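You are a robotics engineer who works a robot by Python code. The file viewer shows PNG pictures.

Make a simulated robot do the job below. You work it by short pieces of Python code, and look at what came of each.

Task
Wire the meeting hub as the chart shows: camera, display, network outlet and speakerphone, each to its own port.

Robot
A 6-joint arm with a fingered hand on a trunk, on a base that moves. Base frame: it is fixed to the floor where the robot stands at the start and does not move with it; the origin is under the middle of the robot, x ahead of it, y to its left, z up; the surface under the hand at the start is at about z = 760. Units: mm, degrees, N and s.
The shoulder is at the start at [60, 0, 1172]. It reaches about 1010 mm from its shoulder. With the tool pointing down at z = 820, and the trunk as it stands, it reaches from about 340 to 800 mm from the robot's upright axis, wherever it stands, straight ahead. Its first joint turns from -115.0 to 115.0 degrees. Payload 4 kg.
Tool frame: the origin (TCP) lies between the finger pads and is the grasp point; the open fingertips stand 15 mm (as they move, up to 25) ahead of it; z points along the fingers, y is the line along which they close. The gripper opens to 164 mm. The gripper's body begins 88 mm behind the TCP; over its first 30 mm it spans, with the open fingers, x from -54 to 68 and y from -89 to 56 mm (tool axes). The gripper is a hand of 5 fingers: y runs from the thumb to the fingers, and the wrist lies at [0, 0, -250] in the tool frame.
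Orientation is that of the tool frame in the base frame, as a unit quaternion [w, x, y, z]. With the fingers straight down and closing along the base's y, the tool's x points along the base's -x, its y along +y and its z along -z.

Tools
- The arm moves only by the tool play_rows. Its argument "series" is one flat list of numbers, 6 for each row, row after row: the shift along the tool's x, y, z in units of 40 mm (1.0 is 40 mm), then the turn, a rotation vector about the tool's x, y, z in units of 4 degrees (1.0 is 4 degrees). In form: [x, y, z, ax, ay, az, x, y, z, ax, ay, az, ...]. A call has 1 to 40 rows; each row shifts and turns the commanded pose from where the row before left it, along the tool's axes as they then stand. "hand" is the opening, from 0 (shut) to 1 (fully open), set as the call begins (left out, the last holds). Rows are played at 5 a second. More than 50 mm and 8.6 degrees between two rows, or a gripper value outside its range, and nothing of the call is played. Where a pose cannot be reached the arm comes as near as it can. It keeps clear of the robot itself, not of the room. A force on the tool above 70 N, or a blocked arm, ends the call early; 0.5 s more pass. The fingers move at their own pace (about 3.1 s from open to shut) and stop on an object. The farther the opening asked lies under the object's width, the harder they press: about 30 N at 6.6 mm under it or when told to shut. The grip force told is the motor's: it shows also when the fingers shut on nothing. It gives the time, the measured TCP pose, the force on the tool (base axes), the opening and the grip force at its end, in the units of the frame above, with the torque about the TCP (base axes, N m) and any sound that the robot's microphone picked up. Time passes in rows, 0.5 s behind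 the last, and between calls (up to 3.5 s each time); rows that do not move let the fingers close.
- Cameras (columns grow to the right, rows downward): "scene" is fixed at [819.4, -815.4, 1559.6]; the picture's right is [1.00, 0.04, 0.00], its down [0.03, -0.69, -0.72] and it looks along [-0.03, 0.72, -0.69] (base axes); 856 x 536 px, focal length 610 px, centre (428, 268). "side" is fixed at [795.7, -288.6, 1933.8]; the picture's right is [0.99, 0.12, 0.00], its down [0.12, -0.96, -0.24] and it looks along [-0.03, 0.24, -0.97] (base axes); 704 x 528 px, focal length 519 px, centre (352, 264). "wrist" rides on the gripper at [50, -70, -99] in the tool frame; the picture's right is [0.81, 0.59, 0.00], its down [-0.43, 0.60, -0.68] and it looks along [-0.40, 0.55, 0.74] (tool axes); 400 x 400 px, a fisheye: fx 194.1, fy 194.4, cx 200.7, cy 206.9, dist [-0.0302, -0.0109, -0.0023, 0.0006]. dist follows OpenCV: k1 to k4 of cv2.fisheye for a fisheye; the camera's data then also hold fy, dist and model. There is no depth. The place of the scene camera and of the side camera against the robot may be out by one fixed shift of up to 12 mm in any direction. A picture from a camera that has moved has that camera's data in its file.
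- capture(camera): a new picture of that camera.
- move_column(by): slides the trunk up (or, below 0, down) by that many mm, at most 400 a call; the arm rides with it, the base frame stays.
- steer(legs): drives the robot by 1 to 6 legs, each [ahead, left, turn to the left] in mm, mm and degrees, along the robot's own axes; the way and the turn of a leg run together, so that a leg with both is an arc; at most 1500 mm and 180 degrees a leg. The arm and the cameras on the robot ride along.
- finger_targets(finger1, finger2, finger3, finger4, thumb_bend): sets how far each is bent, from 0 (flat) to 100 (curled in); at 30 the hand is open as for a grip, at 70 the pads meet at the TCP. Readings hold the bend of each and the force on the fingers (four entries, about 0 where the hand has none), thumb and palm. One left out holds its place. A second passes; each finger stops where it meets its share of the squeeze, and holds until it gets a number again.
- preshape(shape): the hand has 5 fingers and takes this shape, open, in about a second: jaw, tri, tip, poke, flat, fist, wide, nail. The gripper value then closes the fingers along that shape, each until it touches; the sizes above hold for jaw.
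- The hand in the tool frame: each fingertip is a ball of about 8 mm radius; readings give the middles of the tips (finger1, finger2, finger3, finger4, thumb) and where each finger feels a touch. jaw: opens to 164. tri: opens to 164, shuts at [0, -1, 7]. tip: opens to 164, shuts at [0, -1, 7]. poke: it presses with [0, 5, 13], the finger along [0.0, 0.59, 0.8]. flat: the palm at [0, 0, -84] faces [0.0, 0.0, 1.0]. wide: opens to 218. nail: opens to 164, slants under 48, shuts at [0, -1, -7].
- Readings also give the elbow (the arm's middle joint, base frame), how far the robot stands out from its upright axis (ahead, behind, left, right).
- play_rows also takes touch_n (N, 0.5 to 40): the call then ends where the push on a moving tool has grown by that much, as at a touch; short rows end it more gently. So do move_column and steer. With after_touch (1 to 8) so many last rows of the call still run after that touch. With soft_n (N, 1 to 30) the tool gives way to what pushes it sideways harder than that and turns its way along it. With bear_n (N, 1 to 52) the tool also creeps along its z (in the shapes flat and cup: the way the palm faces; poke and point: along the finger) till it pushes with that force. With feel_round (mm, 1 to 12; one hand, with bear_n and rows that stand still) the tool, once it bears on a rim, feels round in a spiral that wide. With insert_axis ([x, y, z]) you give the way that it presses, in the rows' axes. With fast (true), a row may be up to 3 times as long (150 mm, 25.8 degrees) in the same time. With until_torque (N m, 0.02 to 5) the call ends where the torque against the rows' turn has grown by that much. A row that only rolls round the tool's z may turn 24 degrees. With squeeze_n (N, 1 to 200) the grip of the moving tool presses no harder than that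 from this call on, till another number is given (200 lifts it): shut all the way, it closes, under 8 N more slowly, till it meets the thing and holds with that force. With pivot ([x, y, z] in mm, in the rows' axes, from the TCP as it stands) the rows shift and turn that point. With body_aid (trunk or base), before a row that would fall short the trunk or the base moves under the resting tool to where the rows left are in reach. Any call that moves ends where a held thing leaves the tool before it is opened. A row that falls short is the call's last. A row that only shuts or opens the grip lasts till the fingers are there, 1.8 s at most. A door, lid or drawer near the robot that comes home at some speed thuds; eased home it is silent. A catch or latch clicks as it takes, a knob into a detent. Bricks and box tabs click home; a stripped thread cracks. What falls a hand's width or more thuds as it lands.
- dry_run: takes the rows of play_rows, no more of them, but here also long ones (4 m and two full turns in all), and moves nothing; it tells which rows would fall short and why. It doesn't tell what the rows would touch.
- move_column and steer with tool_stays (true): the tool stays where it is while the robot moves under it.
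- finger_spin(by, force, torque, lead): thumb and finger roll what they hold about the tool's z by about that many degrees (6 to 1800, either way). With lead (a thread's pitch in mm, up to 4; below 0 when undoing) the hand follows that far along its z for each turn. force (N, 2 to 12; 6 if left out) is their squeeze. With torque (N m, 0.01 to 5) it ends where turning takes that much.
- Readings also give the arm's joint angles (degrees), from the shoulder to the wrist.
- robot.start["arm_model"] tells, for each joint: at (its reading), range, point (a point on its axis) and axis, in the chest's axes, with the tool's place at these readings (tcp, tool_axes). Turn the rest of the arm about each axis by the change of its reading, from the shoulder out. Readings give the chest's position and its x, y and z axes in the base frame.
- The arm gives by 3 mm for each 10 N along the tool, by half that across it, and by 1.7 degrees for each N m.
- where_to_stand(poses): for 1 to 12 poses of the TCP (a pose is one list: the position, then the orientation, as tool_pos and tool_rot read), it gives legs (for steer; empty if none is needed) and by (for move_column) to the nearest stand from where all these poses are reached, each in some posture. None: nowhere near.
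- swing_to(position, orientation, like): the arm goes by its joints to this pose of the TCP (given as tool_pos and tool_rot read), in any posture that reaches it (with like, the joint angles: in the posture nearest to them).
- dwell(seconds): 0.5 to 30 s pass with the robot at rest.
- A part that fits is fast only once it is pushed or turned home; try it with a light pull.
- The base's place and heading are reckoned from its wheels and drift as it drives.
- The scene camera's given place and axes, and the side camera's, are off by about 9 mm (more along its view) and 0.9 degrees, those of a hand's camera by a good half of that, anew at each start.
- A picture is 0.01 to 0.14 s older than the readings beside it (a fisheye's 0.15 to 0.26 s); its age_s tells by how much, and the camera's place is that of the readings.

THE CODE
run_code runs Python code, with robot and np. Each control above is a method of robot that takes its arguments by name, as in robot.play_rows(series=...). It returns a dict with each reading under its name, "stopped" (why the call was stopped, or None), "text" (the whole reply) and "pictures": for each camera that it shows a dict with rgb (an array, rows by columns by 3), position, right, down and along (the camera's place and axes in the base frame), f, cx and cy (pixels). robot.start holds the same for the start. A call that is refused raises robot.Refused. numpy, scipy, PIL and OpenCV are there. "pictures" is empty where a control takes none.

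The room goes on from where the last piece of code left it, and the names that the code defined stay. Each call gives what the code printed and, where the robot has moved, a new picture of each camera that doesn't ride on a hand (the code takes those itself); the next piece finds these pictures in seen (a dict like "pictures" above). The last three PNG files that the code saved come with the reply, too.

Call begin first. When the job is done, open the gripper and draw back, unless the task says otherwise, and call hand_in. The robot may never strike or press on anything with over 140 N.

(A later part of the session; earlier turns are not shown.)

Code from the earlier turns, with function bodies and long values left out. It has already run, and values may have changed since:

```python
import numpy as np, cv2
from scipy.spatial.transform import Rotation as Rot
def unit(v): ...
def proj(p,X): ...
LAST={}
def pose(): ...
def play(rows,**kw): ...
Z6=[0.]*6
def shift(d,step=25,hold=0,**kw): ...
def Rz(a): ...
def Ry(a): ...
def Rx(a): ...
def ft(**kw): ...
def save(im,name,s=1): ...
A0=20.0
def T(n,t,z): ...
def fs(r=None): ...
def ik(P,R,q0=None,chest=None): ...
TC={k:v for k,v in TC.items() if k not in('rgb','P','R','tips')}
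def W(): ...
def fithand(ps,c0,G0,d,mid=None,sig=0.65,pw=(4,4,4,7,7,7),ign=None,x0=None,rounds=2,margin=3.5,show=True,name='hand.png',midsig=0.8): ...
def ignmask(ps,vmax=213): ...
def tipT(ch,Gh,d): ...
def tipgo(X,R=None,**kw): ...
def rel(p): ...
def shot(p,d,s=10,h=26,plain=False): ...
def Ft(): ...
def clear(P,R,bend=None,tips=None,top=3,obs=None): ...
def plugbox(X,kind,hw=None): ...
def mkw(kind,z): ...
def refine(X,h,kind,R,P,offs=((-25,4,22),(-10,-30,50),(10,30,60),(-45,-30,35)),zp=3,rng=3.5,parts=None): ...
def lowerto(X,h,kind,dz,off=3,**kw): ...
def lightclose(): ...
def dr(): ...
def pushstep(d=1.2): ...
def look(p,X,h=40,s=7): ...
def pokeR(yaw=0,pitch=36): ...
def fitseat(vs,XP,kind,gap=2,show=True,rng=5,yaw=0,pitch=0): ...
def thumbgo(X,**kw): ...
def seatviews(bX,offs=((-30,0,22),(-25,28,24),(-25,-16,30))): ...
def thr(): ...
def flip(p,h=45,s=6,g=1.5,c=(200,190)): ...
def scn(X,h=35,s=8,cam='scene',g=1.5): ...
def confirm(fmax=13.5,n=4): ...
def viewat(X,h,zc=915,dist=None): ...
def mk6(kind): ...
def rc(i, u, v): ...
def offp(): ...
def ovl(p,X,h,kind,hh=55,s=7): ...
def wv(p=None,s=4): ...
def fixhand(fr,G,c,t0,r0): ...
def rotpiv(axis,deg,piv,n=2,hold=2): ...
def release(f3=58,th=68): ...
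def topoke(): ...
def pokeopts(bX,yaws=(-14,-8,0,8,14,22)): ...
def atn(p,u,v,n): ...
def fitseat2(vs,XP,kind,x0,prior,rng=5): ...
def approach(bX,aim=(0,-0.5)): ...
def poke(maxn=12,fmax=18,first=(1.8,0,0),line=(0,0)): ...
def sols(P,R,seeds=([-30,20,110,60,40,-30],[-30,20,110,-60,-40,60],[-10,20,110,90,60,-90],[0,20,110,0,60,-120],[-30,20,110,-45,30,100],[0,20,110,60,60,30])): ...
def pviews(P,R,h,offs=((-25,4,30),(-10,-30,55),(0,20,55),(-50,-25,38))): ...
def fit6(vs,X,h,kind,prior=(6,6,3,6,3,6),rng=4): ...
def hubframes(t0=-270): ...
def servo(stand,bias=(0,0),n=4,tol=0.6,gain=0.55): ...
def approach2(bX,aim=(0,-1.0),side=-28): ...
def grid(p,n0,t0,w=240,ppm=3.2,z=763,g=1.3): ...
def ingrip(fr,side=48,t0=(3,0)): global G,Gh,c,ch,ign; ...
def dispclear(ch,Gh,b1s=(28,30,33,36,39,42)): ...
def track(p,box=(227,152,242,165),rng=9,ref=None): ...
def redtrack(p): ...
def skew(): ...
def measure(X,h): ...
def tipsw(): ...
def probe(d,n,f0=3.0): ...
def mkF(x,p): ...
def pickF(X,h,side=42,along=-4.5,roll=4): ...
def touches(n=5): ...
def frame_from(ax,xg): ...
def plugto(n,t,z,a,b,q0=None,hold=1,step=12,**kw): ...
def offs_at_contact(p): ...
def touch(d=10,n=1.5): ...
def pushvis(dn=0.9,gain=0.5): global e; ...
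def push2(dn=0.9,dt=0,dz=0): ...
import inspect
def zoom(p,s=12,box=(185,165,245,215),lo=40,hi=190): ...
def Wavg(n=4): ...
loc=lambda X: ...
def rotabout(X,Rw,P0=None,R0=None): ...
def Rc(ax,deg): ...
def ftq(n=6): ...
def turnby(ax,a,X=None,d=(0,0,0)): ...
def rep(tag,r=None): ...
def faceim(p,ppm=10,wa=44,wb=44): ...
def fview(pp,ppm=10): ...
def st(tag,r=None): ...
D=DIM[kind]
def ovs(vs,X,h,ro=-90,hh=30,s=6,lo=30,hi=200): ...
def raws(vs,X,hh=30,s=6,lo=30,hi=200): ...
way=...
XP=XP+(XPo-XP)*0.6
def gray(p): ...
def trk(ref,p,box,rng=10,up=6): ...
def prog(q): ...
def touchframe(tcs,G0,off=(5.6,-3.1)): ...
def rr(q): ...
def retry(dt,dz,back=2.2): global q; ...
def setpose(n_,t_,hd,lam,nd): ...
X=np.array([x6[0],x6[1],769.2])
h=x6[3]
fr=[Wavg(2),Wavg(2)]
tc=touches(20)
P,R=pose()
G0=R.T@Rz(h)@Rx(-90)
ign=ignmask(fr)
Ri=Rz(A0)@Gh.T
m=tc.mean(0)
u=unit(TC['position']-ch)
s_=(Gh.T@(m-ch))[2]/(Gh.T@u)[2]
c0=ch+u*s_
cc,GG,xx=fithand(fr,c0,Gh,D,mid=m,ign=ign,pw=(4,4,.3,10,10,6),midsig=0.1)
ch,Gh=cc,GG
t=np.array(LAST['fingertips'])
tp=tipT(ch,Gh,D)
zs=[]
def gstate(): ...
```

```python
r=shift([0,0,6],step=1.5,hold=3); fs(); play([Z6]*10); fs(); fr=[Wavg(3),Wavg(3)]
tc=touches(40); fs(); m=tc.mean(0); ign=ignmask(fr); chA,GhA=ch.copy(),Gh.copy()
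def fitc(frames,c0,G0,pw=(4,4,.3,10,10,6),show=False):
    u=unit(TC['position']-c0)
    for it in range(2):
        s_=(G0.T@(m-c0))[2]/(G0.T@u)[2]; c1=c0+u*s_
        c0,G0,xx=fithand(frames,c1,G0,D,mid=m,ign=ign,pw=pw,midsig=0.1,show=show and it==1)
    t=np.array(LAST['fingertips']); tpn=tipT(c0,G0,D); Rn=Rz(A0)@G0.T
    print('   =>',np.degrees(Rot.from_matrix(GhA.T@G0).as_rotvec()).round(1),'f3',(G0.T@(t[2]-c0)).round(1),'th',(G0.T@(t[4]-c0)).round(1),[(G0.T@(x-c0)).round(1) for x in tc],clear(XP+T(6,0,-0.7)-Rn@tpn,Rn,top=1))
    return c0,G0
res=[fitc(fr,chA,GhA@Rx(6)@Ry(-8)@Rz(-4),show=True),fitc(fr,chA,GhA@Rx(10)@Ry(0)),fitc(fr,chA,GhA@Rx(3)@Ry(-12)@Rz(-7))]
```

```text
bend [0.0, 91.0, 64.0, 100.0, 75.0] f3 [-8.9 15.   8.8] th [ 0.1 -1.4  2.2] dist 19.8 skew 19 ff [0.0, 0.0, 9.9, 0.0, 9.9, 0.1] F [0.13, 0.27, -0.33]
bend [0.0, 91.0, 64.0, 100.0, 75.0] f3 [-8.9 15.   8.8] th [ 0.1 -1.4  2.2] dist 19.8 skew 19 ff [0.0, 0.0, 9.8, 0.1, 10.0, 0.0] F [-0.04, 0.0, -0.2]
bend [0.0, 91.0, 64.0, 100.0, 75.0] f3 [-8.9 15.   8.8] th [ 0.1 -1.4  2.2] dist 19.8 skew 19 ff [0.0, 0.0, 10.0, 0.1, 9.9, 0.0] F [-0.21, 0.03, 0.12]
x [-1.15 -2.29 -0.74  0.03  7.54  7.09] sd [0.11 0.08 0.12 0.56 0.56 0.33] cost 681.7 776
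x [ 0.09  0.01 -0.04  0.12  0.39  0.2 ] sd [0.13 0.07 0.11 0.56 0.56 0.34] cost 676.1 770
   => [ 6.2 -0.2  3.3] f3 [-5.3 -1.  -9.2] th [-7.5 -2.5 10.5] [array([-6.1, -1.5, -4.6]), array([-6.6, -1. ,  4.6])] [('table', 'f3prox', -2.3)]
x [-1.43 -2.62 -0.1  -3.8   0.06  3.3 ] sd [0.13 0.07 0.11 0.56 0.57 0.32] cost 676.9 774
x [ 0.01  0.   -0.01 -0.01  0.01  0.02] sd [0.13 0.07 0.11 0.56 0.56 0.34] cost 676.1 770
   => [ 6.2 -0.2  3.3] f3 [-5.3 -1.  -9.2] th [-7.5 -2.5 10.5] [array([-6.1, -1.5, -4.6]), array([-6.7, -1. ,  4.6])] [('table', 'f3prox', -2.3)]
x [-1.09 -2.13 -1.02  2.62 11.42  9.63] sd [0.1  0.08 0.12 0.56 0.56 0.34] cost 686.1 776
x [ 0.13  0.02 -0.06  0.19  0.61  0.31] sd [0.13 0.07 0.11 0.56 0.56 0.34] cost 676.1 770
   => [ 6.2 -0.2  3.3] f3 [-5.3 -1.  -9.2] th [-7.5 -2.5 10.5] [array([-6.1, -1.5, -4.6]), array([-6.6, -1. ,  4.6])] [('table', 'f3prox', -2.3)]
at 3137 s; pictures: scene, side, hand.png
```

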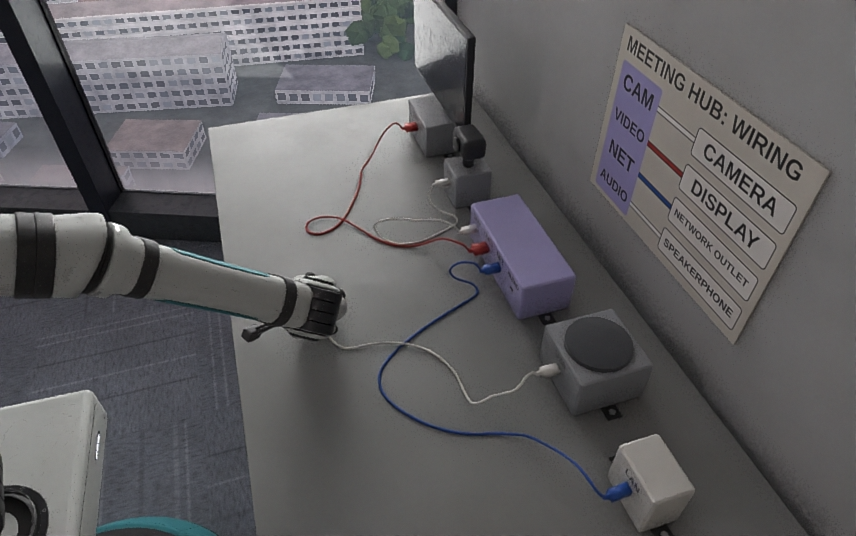

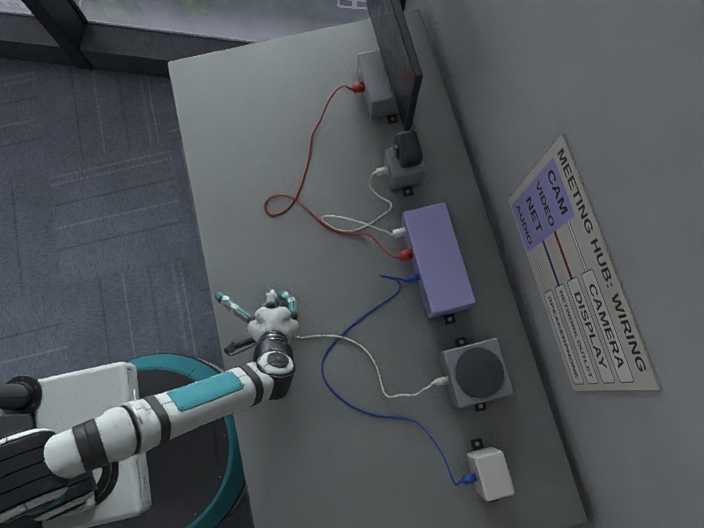

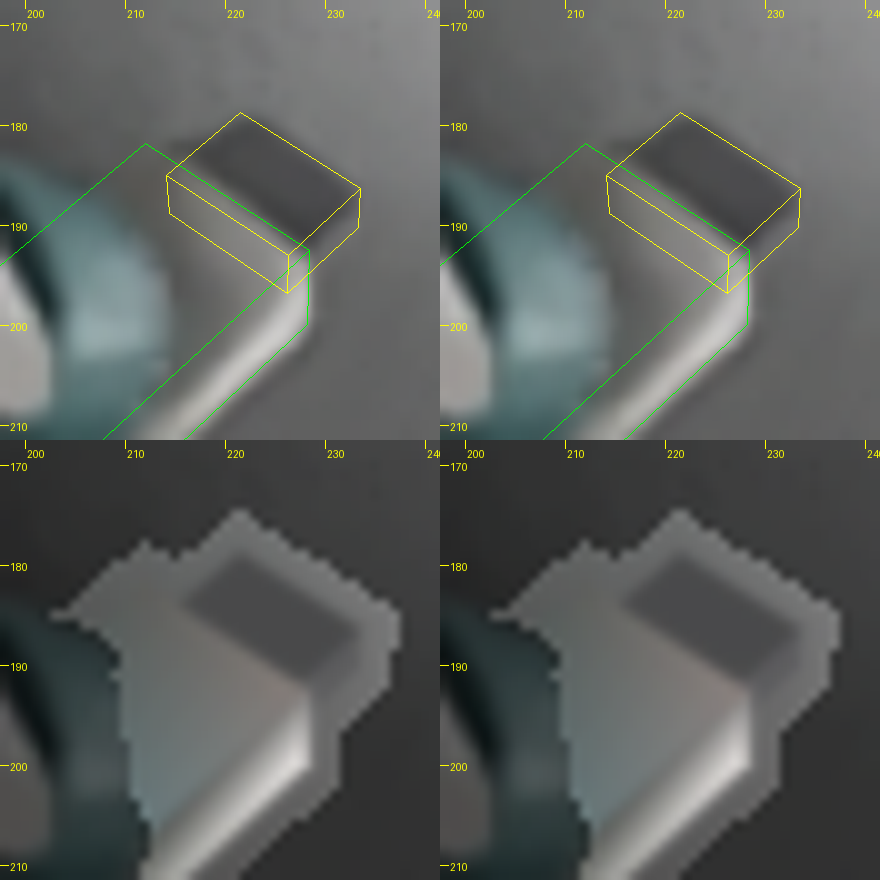

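```python
ch,Gh=res[0]; tp=tipT(ch,Gh,D); Ri=Rz(A0)@Gh.T
g7=[]
for w in [(535,-295,800,128,-92)]+way[1:6]:
    plugto(*w,hold=3); g7.append(Wavg(2))
fs()
save(np.hstack([zoom(q_,5,(185,168,245,222),30,250) for q_ in g7]),'z.png')
plugto(790,-360,895,A0,0)
g8=hubframes(-350); ign=ignmask(fr+g7+g8); GhA=Gh.copy()
print('hub'); ra=fitc(g8[::2],ch,Gh)
print('carry'); rb=fitc(g7[1:4],ch,Gh,show=True)
print('all'); rc=fitc([fr[0]]+g7[0:4]+g8[::2],ch,Gh)
```

```text
(535, -295, 800) [-11.  15. 114.  58.  56. -71.] [ 0.  -0.3  0.2] [0.0, 0.0, 9.8, 0.0, 9.8, 0.0] skew 19
(560, -310, 825) [-11.  11. 114.  55.  51. -41.] [-0.3 -0.   0.1] [0.0, 0.0, 10.1, 0.0, 10.0, 0.0] skew 19
(610, -345, 840) [ -9.  11. 111.  54.  44.  -8.] [-0.2  0.1 -0.1] [0.1, 0.0, 10.1, 0.0, 10.0, 0.1] skew 19
(660, -370, 850) [ -7.  12. 110.  66.  37.  16.] [ 0.2 -0.1 -0.4] [0.1, 0.0, 10.2, 0.0, 10.0, 0.0] skew 19
(710, -380, 850) [ -4.  19. 109.  93.  39.  14.] [ 0.2 -0.  -0.2] [0.0, 0.0, 10.1, 0.1, 9.9, 0.0] skew 19
(750, -385, 850) [ -1.  27. 108. 116.  51.  10.] [0.3 0.  0. ] [0.0, 0.0, 10.1, 0.1, 10.1, 0.0] skew 19
bend [0.0, 91.0, 64.0, 100.0, 75.0] f3 [-8.9 15.   8.8] th [ 0.1 -1.4  2.2] dist 19.8 skew 19 ff [0.0, 0.0, 10.1, 0.1, 10.1, 0.0] F [0.25, 0.1, 0.0]
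(790, -360, 895) [ -4.  29.  98. 111.  46.  20.] [0.4 0.1 0.1] [0.0, 0.0, 10.1, 0.0, 10.0, 0.1] skew 19
bend [0.0, 91.0, 64.0, 100.0, 75.0] f3 [-8.9 15.   8.8] th [-0.1 -0.2  2.3] dist 18.7 skew 20 ff [0.1, 0.1, 10.1, 0.1, 9.9, 0.1] F [-0.41, -0.33, -0.5]
hub
x [-0.71 -0.05  0.34  0.07 -4.   -4.61] sd [0.17 0.16 0.11 1.38 0.89 0.71] cost 127.7 726
x [-0.07 -0.03  0.03 -0.14 -0.49 -0.23] sd [0.16 0.17 0.12 1.41 0.91 0.7 ] cost 126.6 732
   => [-0.1 -4.5 -4.8] f3 [-5.1 -1.3 -9.2] th [-5.5 -3.3  9.4] [array([-5.5, -1.8, -4.6]), array([-5.4, -1.3,  4.6])] [('table', 'f3prox', 1.1)]
carry
x [-0.05 -0.09  0.23  7.1  -1.41  0.04] sd [0.09 0.07 0.09 0.43 0.32 0.23] cost 613.7 717
x [ 0.02  0.02 -0.03  0.25  0.08 -0.02] sd [0.09 0.07 0.09 0.43 0.32 0.22] cost 613.4 718
   => [ 7.3 -1.3  0. ] f3 [-5.5 -2.1 -9.1] th [-7.  -1.6  9.5] [array([-6.2, -2. , -4.5]), array([-6.5, -0.3,  4.6])] [('table', 'f3prox', 4.0)]
all
x [-0.19 -0.26  0.28  7.04 -1.41 -0.18] sd [0.1  0.08 0.09 0.48 0.39 0.26] cost 376.9 712
x [-0.02 -0.01  0.03  0.01 -0.02 -0.02] sd [0.1  0.07 0.1  0.48 0.39 0.25] cost 376.2 712
   => [ 7.1 -1.4 -0.2] f3 [-5.3 -1.9 -9.2] th [-6.8 -1.5  9.5] [array([-6. , -1.8, -4.6]), array([-6.3, -0.2,  4.5])] [('table', 'f3prox', 3.8)]
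at 3162 s; pictures: scene, side, z.png, hand.png
```

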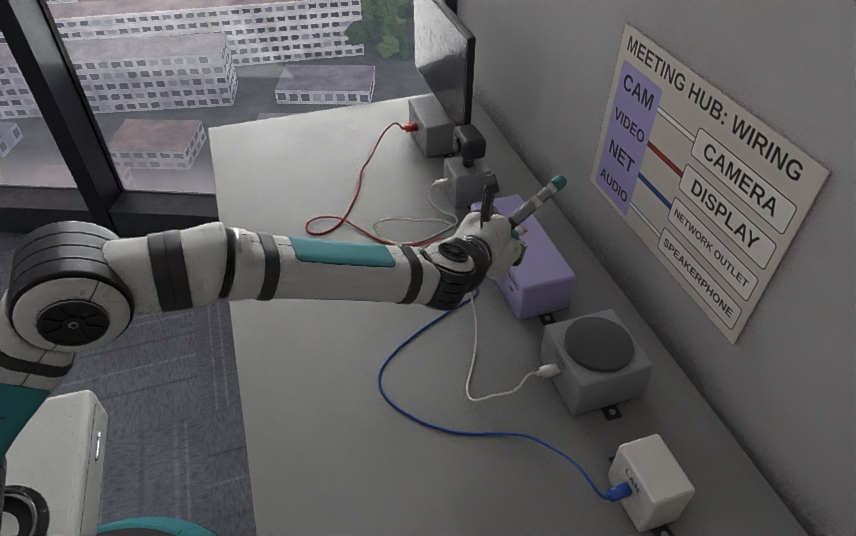

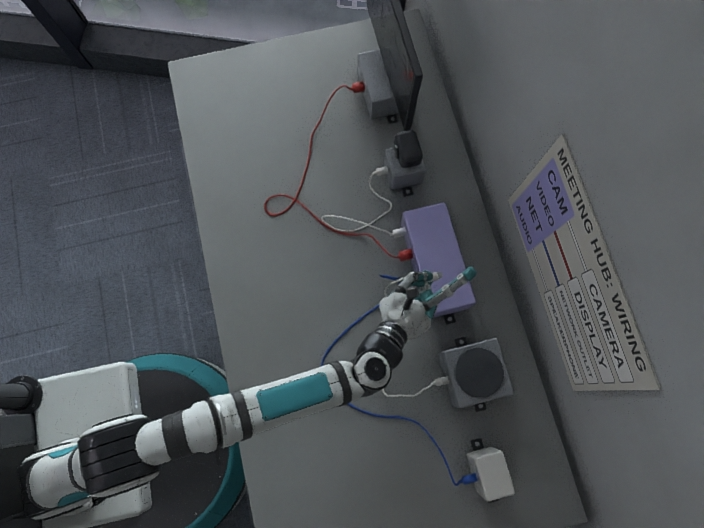

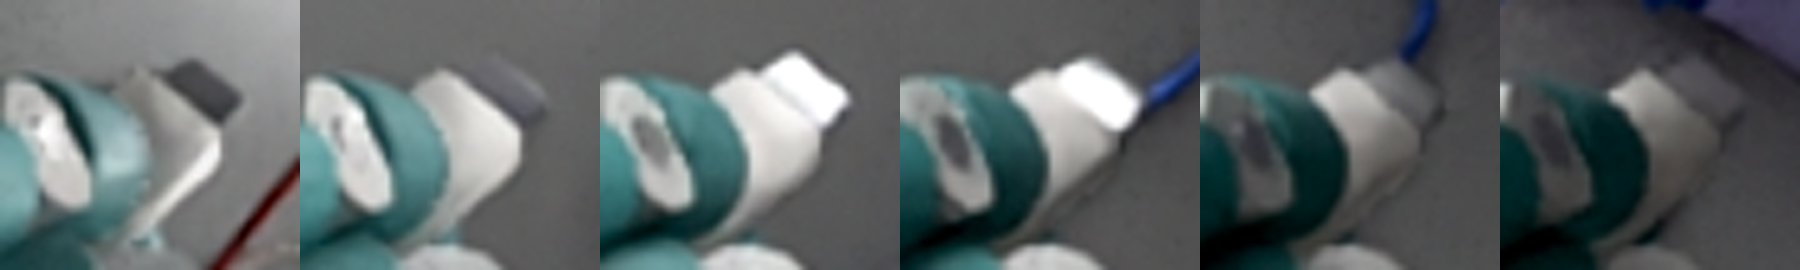

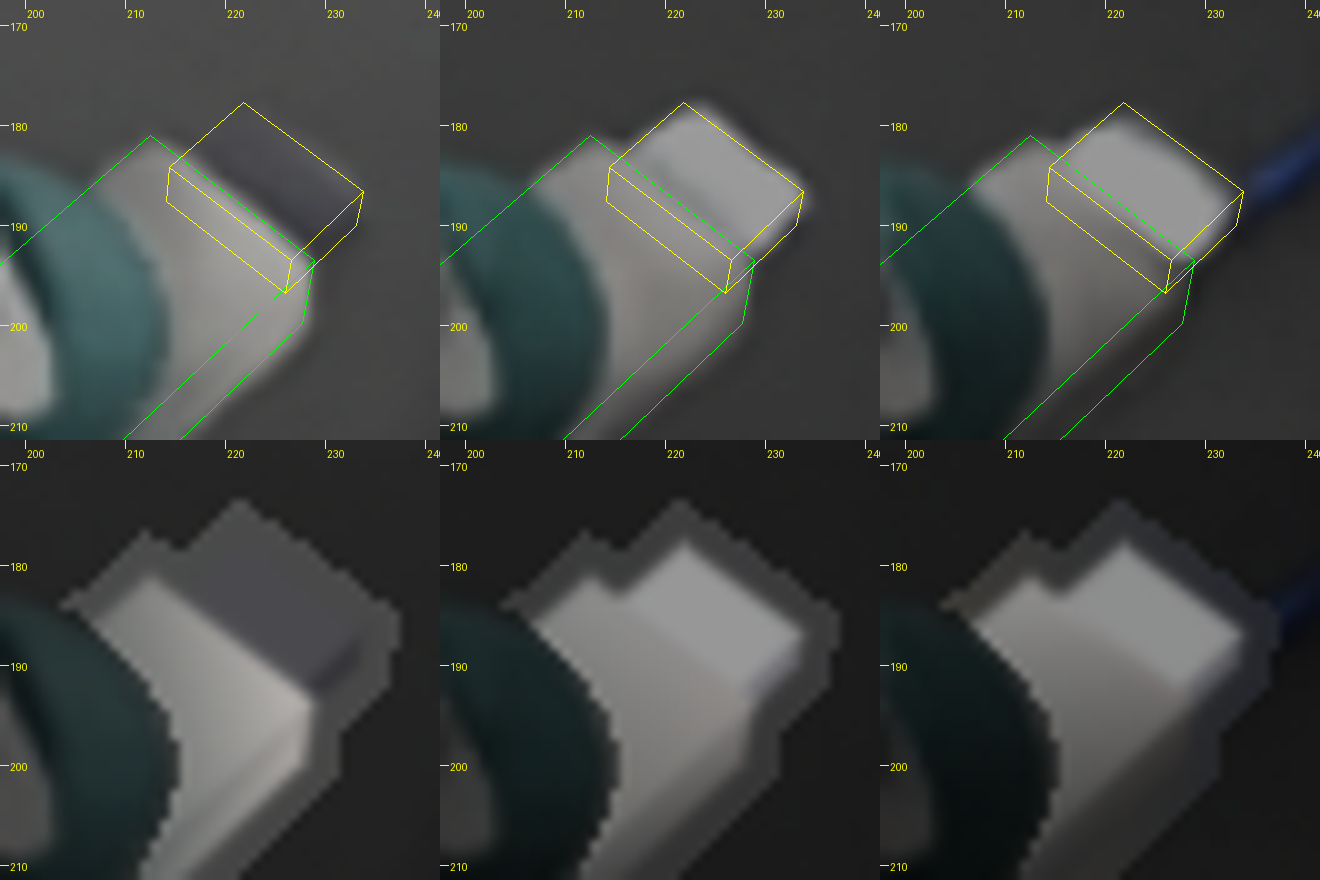

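```python
Gm=GhA@Rot.from_rotvec(np.radians([4,-2.4,-1.6])).as_matrix()
ch,Gh=fitc([fr[0]]+g7[0:4]+g8[::2],rc[0],Gm,pw=(4,4,.3,.05,.05,.05)); tp=tipT(ch,Gh,D); Ri=Rz(A0)@Gh.T
print(clear(XP+T(6,0,0)-Ri@tp,Ri,top=6),ik(XP-Ri@tp,Ri)[0].round())
tipgo(XP+T(-45,10,90),step=12,astep=3); tipgo(XP+T(-25,0,25),step=12); tipgo(XP+T(-12,0,8),step=5,hold=2,check=False)
st('high'); r=shift(T(0,0,-9.5),step=.7,touch_n=1.5,hold=2); st('low',r); print(LAST['finger forces'],clear(*pose(),top=2)); q=Wavg(2); rr(q)
J=np.stack([proj(q,XP+T(*e_))-proj(q,XP) for e_ in np.eye(3)],1); ND=np.cross(J[0],J[1])/np.cross(J[0],J[1])[2]; print('null dir',ND)
save(np.hstack([shot(q,D,s=12),shot(q,D,s=12,plain=True)]),'z.png'); save(cv2.resize(q['rgb'],(800,800)),'w.png')
```

```text
x [-0.11  0.16  0.02  0.02  0.   -0.  ] sd [0.06 0.05 0.09 0.05 0.05 0.05] cost 388.7 717
x [-0.01 -0.01  0.02  0.02  0.   -0.  ] sd [0.06 0.05 0.09 0.05 0.05 0.05] cost 388.5 717
   => [ 4.  -2.4 -1.6] f3 [-5.3 -1.7 -9.2] th [-6.5 -2.3  9.4] [array([-5.9, -1.8, -4.6]), array([-6.1, -0.7,  4.6])] [('table', 'f3prox', 2.4)]
[('table', 'f3prox', 3.1), ('table', 'f3mid', 3.1), ('table', 'f3tip', 13.5), ('hub', 'f3tip', 14.4), ('hub', 'f5tip', 15.6), ('hub', 'f2mid', 27.5)] [ -1.  41.  88. 105.  47.  20.]
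high [-11.1  -0.8   7.8] [0.1 0.2 0.1] 10.2 9.9 19.4  
low [-10.7  -0.8  -1.3] [-0.1 -0.2 -0. ] 10.1 10.0 19.4 [] None
[0.0, 0.1, 10.1, 0.0, 10.0, 0.0] [('table', 'f3prox', 1.9), ('table', 'f3mid', 1.9)]
    rel [-10.5  -1.8  -1. ] a -2.3 b -11.1 0.96
null dir [-0.7 -0.5  1. ]
at 3171 s; pictures: scene, side, z.png, w.png
```

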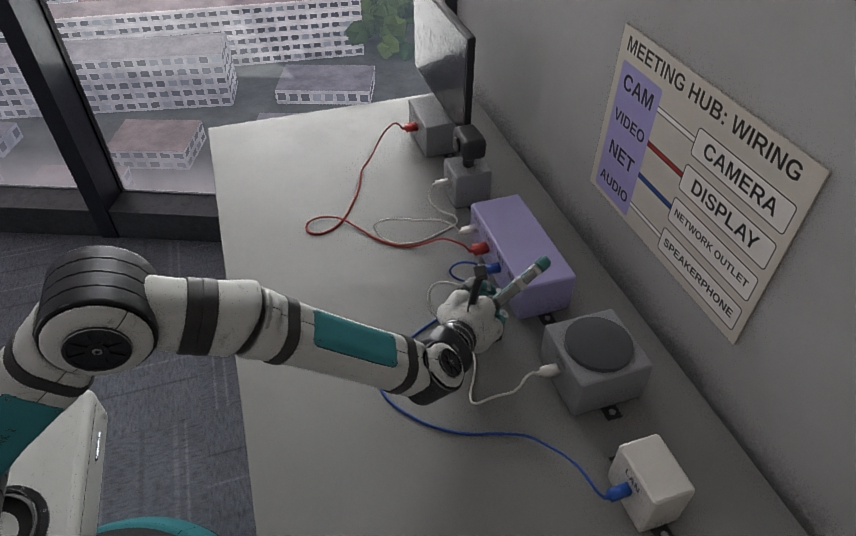

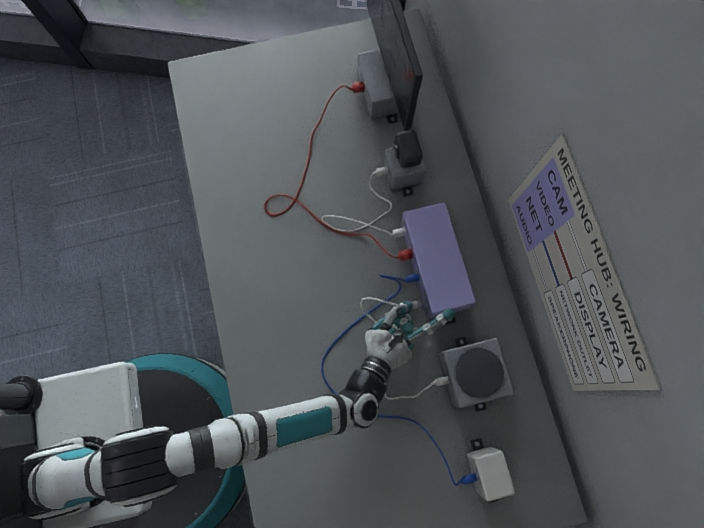

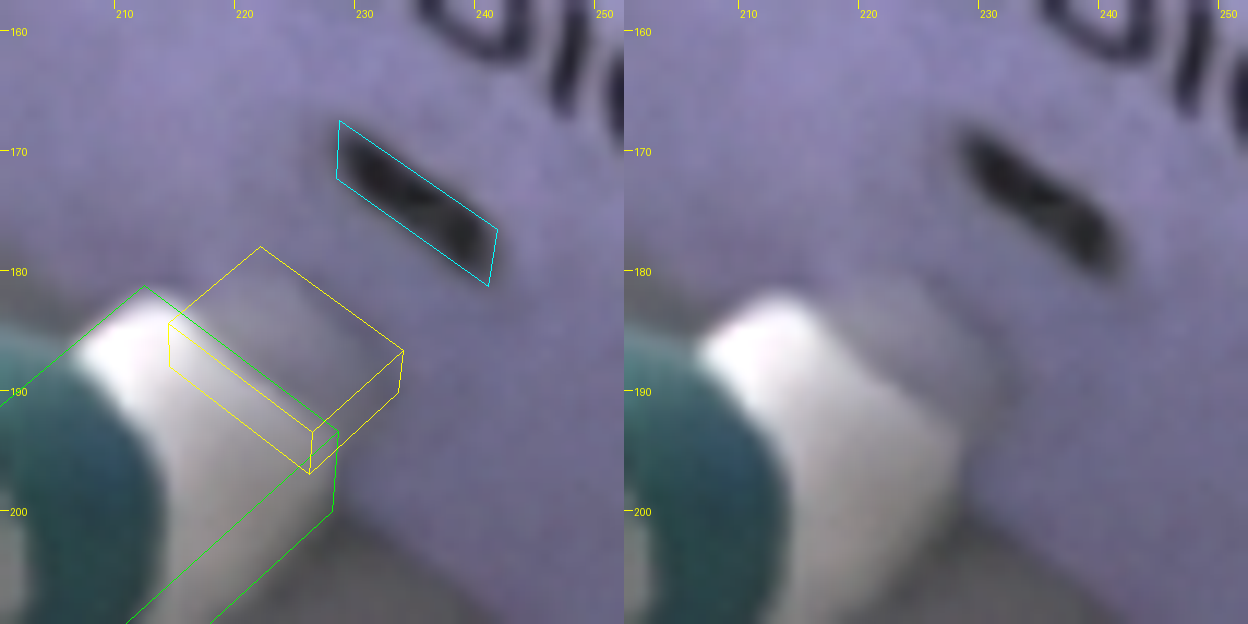

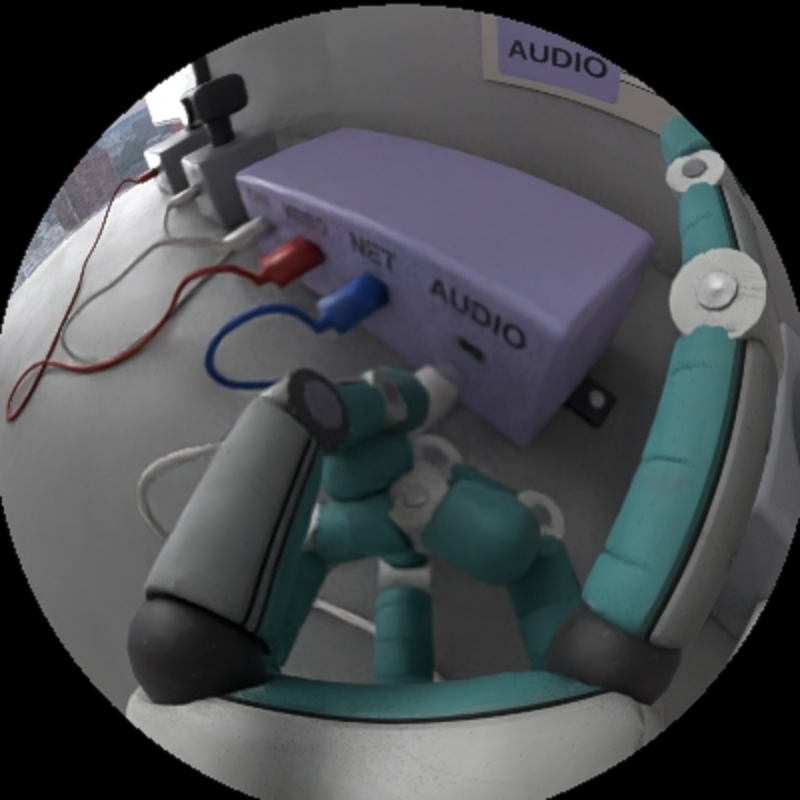

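```python
def rr(q):
    e,s=rel(q); ab=np.array([e[1]-ND[1]*e[2],e[0]-ND[0]*e[2]]); print('    rel',e.round(1),'a %.1f b %.1f'%tuple(ab),'%.2f'%s); return ab
r=shift(T(6.5,1.9,0.6),step=.8,hold=3); st('near',r); q=Wavg(2); ab=rr(q)
for i in range(3):
    if abs(ab[0]+0.2)<0.45: break
    r=shift(T(0,-(ab[0]+0.2)*0.6,0),step=.4,hold=3); st('adj',r); q=Wavg(2); ab=rr(q)
zs=[shot(q,D,s=9,plain=True)]
r=shift(T(7,0,0),step=.3,hold=2,touch_n=1.2); st('touch',r); play([Z6]*2); st('rest'); fs(); q=Wavg(3); ab=rr(q); zs+= [shot(q,D,s=9,plain=True),shot(q,D,s=9)]
f=fview(q); f=cv2.resize(f,(int(440*468/560),468)); save(np.hstack(zs+[f]),'z.png')
```

```text
near [-3.8  1.5 -1.7] [0.  0.3 0. ] 10.1 10.1 19.4 [] None
    rel [-3.6  0.3 -1.7] a -0.5 b -4.8 0.93
touch [ 0.7 -0.2 -1.7] [-0.7  0.4  0. ] 10.1 10.6 19.4 [] stopped in row 21: the force on the tool changed by as much as was asked; the commanded pose now lies on the row's line, as far along as the tool got
rest [ 0.7 -0.2 -1.7] [-1.2  0.3  0.6] 10.1 10.5 19.4  
bend [0.0, 91.0, 64.0, 100.0, 75.0] f3 [-9.4 15.2  9.6] th [-0.1 -0.2  2.3] dist 19.4 skew 22 ff [0.0, 0.0, 10.1, 0.1, 10.5, 0.0] F [-1.21, -0.18, 0.55]
    rel [ 1.  -0.3 -1.7] a -1.1 b -0.2 0.92
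  face [ 0.   0.6 -0.6] 0.92 [96, 89, 78, 64, 56, 59, 70, 79, 84, 86, 87, 88]
at 3179 s; pictures: scene, side, z.png
```

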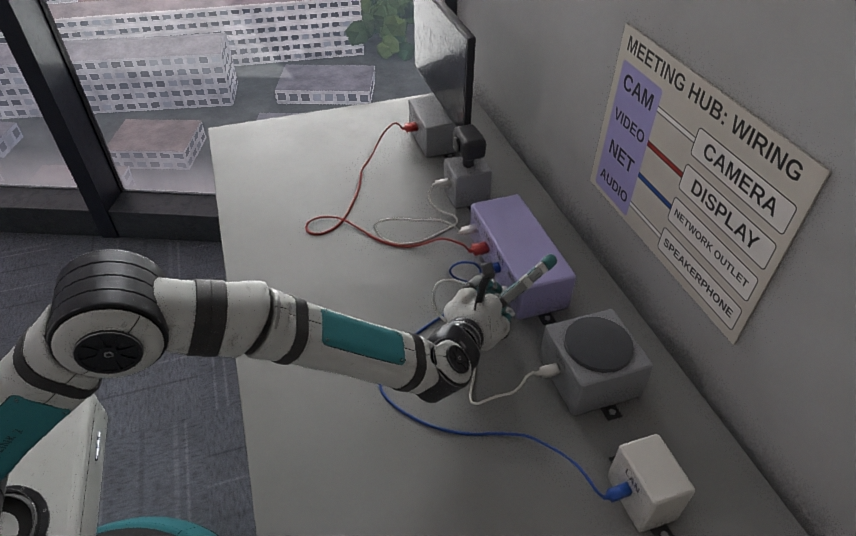

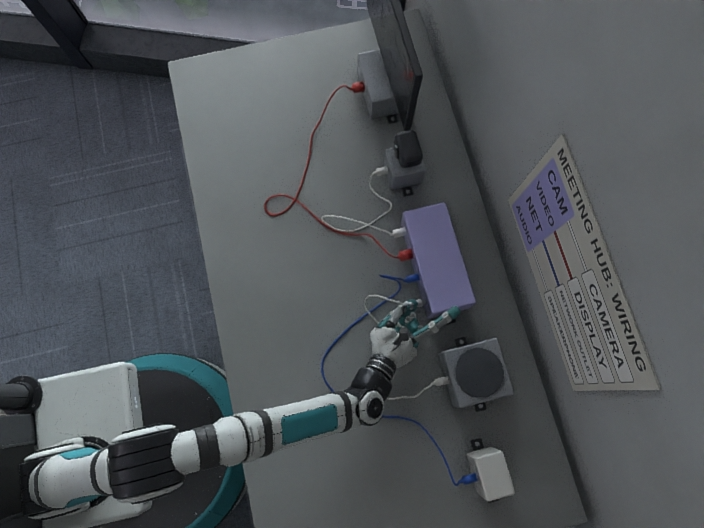

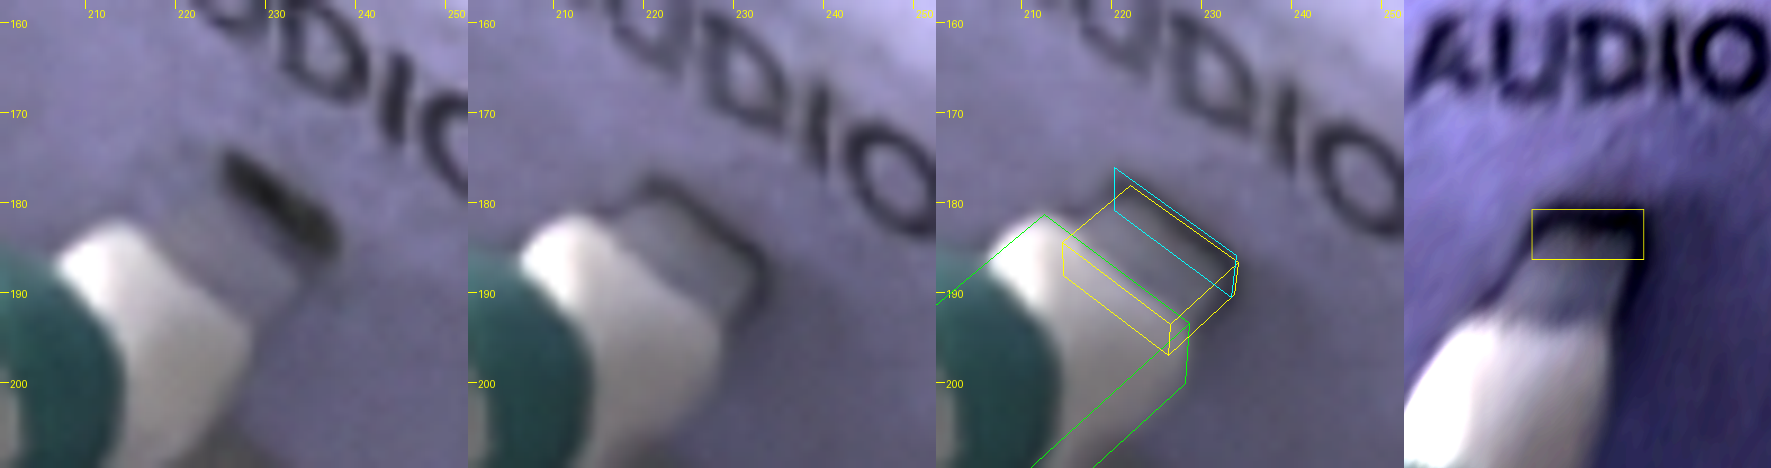

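```python
RF=q; zs=[]; fsx=[]
def prog(q):
    l,s1=trk(RF,q,(222,156,256,176),rng=12); pl,s2=trk(RF,q,(207,178,219,190),rng=6)
    d=pl-l; nt=np.linalg.solve(J[:,:2],d); print('    label',l,s1,'plug',pl,s2,'=> b,a',nt.round(1)); return nt
def pic(q):
    f=fview(q); return np.vstack([shot(q,D,s=8,plain=True),cv2.resize(f[120:500],(416,360))])
for i in range(3):
    r=shift(T(0,0,0.5),step=.25,hold=3); st('up',r); q=Wavg(2); prog(q); zs.append(pic(q))
    if Ft()[2]<-0.8: break
fs(); save(np.hstack(zs),'z.png')
```

```text
up [ 0.6  1.2 -1.7] [ 0.   0.  -0.4] 10.3 10.0 19.4 [] None
    label [0.67 1.17] 0.98 plug [1.17 0.83] 0.94 => b,a [ 0.5 -0.1]
  face [0.  0.1 0.3] 0.90 [95, 90, 81, 68, 61, 64, 73, 80, 83, 86, 88, 90]
up [ 0.2  1.1 -0.3] [-0.  -0.1 -0.9] 10.2 9.9 19.4 [] None
    label [1.5  1.83] 0.98 plug [0.83 1.  ] 0.98 => b,a [0.3 0.9]
  face [ 0.   0.6 -0.5] 0.87 [95, 92, 83, 68, 51, 43, 48, 59, 71, 81, 91, 99]
bend [0.0, 91.0, 64.0, 100.0, 75.0] f3 [-9.4 15.2  9.6] th [-0.1 -0.2  2.3] dist 19.4 skew 22 ff [0.0, 0.0, 10.2, 0.1, 9.9, 0.0] F [0.03, -0.09, -0.9]
at 3181 s; pictures: scene, side, z.png
```

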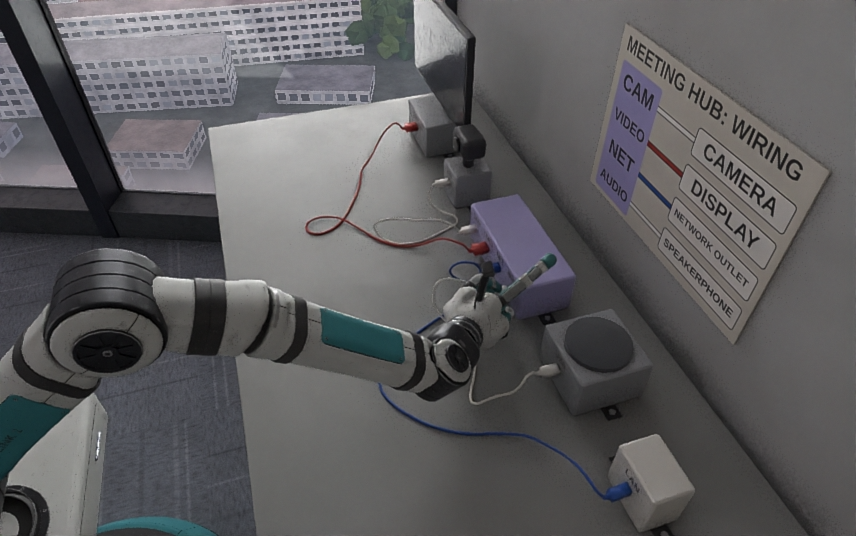

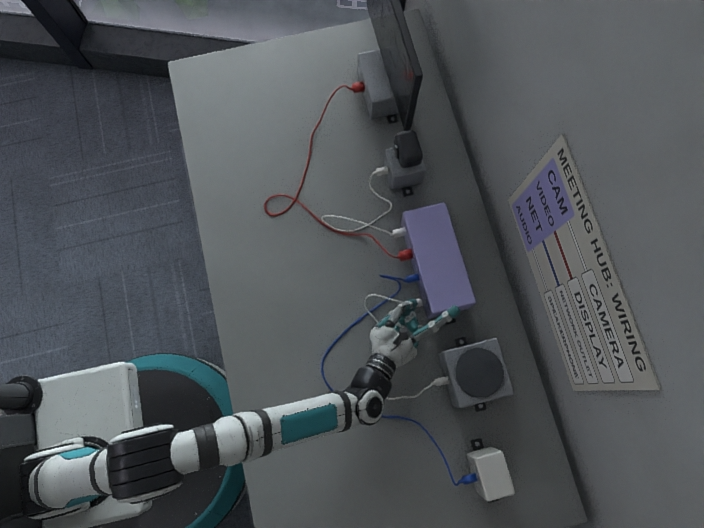

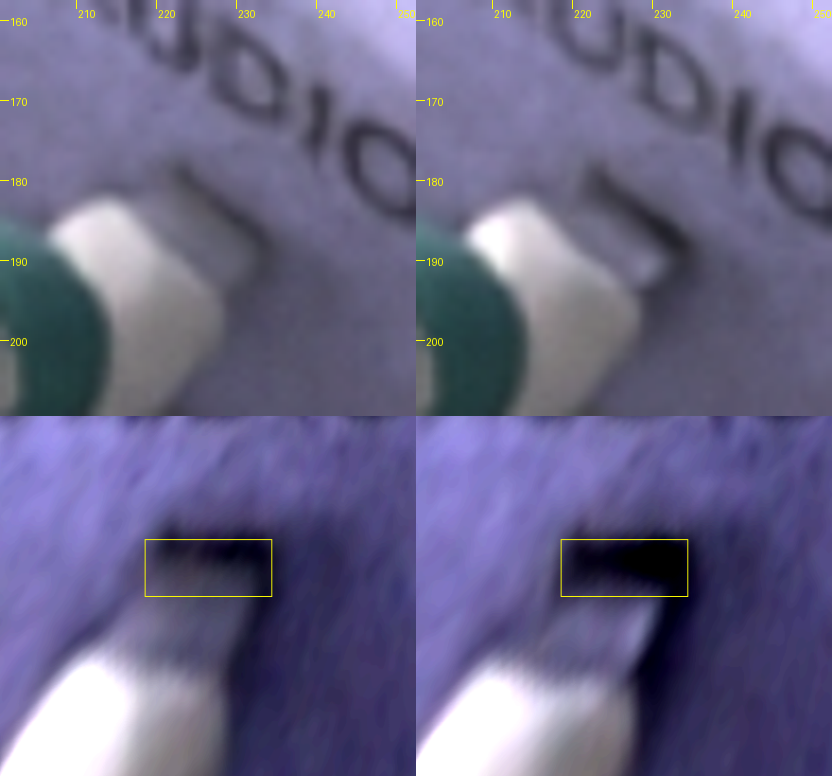

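```python
zs=[]
r=shift(T(3.5,-0.2,0),step=.25,hold=2,touch_n=1.5); st('touch',r); play([Z6]*3); st('rest'); fs(); q=Wavg(3); prog(q); rr(q); zs.append(pic(q))
save(np.hstack(zs),'z.png')
```

```text
touch [ 0.7  1.  -0.8] [-1.1  0.4  0.6] 9.9 10.2 19.4 [] stopped in row 6: the force on the tool changed by as much as was asked; the commanded pose now lies on the row's line, as far along as the tool got
rest [ 0.6  0.8 -1.8] [-0.7  0.2  0.4] 10.1 10.3 19.4  
bend [0.0, 91.0, 64.0, 100.0, 75.0] f3 [-9.4 15.2  9.6] th [-0.1 -0.2  2.3] dist 19.4 skew 22 ff [0.0, 0.0, 10.1, 0.0, 10.3, 0.1] F [-0.74, -0.06, 0.45]
    label [1.   2.33] 0.98 plug [1. 1.] 0.96 => b,a [1.1 0.9]
    rel [ 2.1  1.6 -1.6] a 0.8 b 0.9 0.90
  face [-0.   0.2  0.1] 0.90 [96, 90, 80, 70, 66, 71, 80, 85, 87, 88, 87, 86]
at 3183 s; pictures: scene, side, z.png
```

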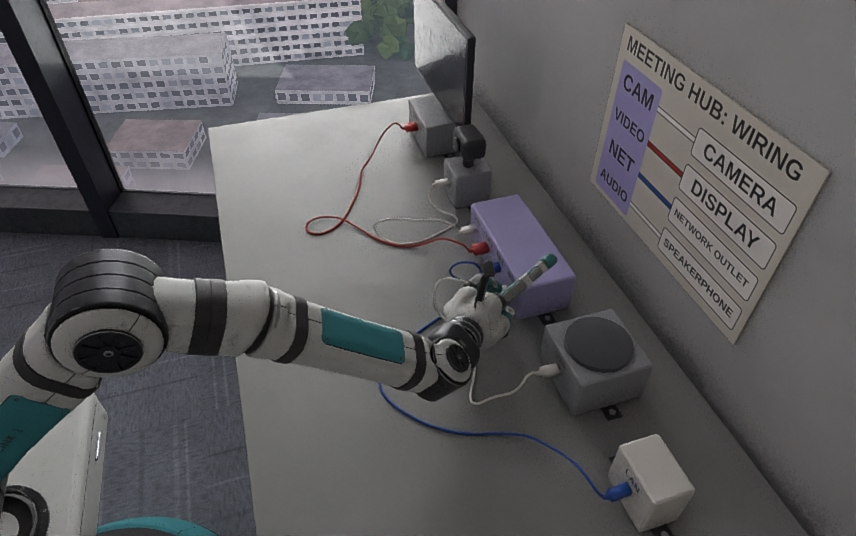

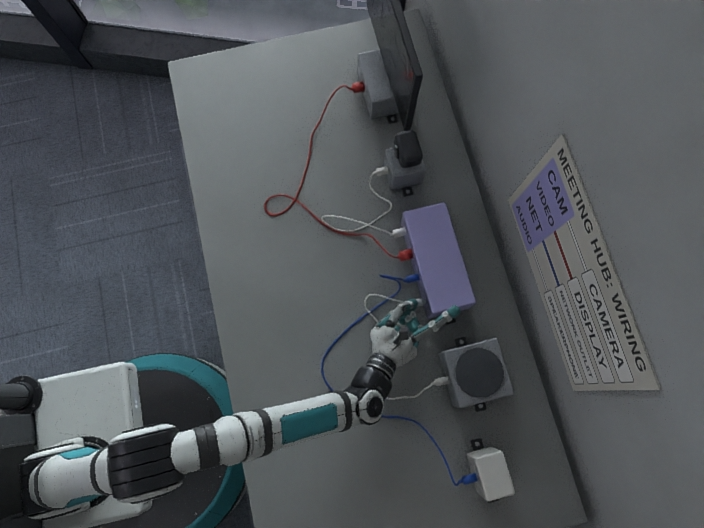

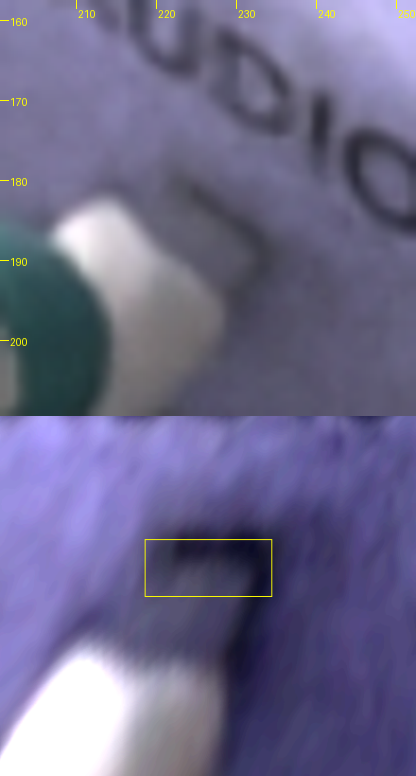

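```python
zs=[]
r=shift(T(0.1,-0.6,0.3),step=.25,hold=3); st('nudge',r); q=Wavg(2); prog(q); zs.append(pic(q))
for i in range(3):
    r=shift(T(0.6,0,0),step=.2,hold=3); st('fw',r); q=Wavg(2); prog(q); zs.append(pic(q))
    if Ft()[0]<-2.3: break
rep('now'); save(np.hstack(zs),'z.png')
```

```text
nudge [ 1.   0.2 -1. ] [-1.1  0.2 -0.2] 10.0 10.1 19.4 [] None
    label [0.   2.33] 0.98 plug [1. 1.] 0.96 => b,a [1.6 0.3]
  face [-0.  -0.9  1.3] 0.88 [96, 89, 77, 65, 61, 66, 75, 81, 84, 85, 86, 85]
fw [ 1.1 -0.1 -1.2] [-1.7  0.1  0.3] 10.0 10.2 19.4 [] None
    label [-0.5  2. ] 0.98 plug [0.83 0.83] 0.96 => b,a [1.7 0. ]
  face [-0.  -0.8  1.3] 0.90 [95, 88, 75, 64, 63, 70, 77, 82, 84, 84, 84, 83]
fw [ 1.1 -0.1 -1.2] [-1.6  0.4  0.2] 10.1 10.2 19.4 [] None
    label [-0.33  2.17] 0.98 plug [0.67 0.83] 0.96 => b,a [1.6 0.3]
  face [-0.  -0.8  1.3] 0.90 [94, 87, 74, 63, 61, 68, 74, 79, 82, 82, 82, 81]
fw [ 1.8 -1.1  0. ] [-1.9 -0.4  0.2] 10.2 9.8 19.4 [] None
    label [-1.67  3.  ] 0.97 plug [0.33 0.67] 0.95 => b,a [3.  0.4]
  face [ 0.   1.  -1.4] 0.89 [94, 87, 77, 69, 69, 73, 78, 81, 81, 80, 79, 77]
now [ 1.8 -1.1  0. ] F [-1.7  0.2 -0.3] Tq [-8.  4. -7.] 10.2 9.9 [-9.4 15.2  9.6] [-0.1 -0.2  2.3]  []
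at 3192 s; pictures: scene, side, z.png
```

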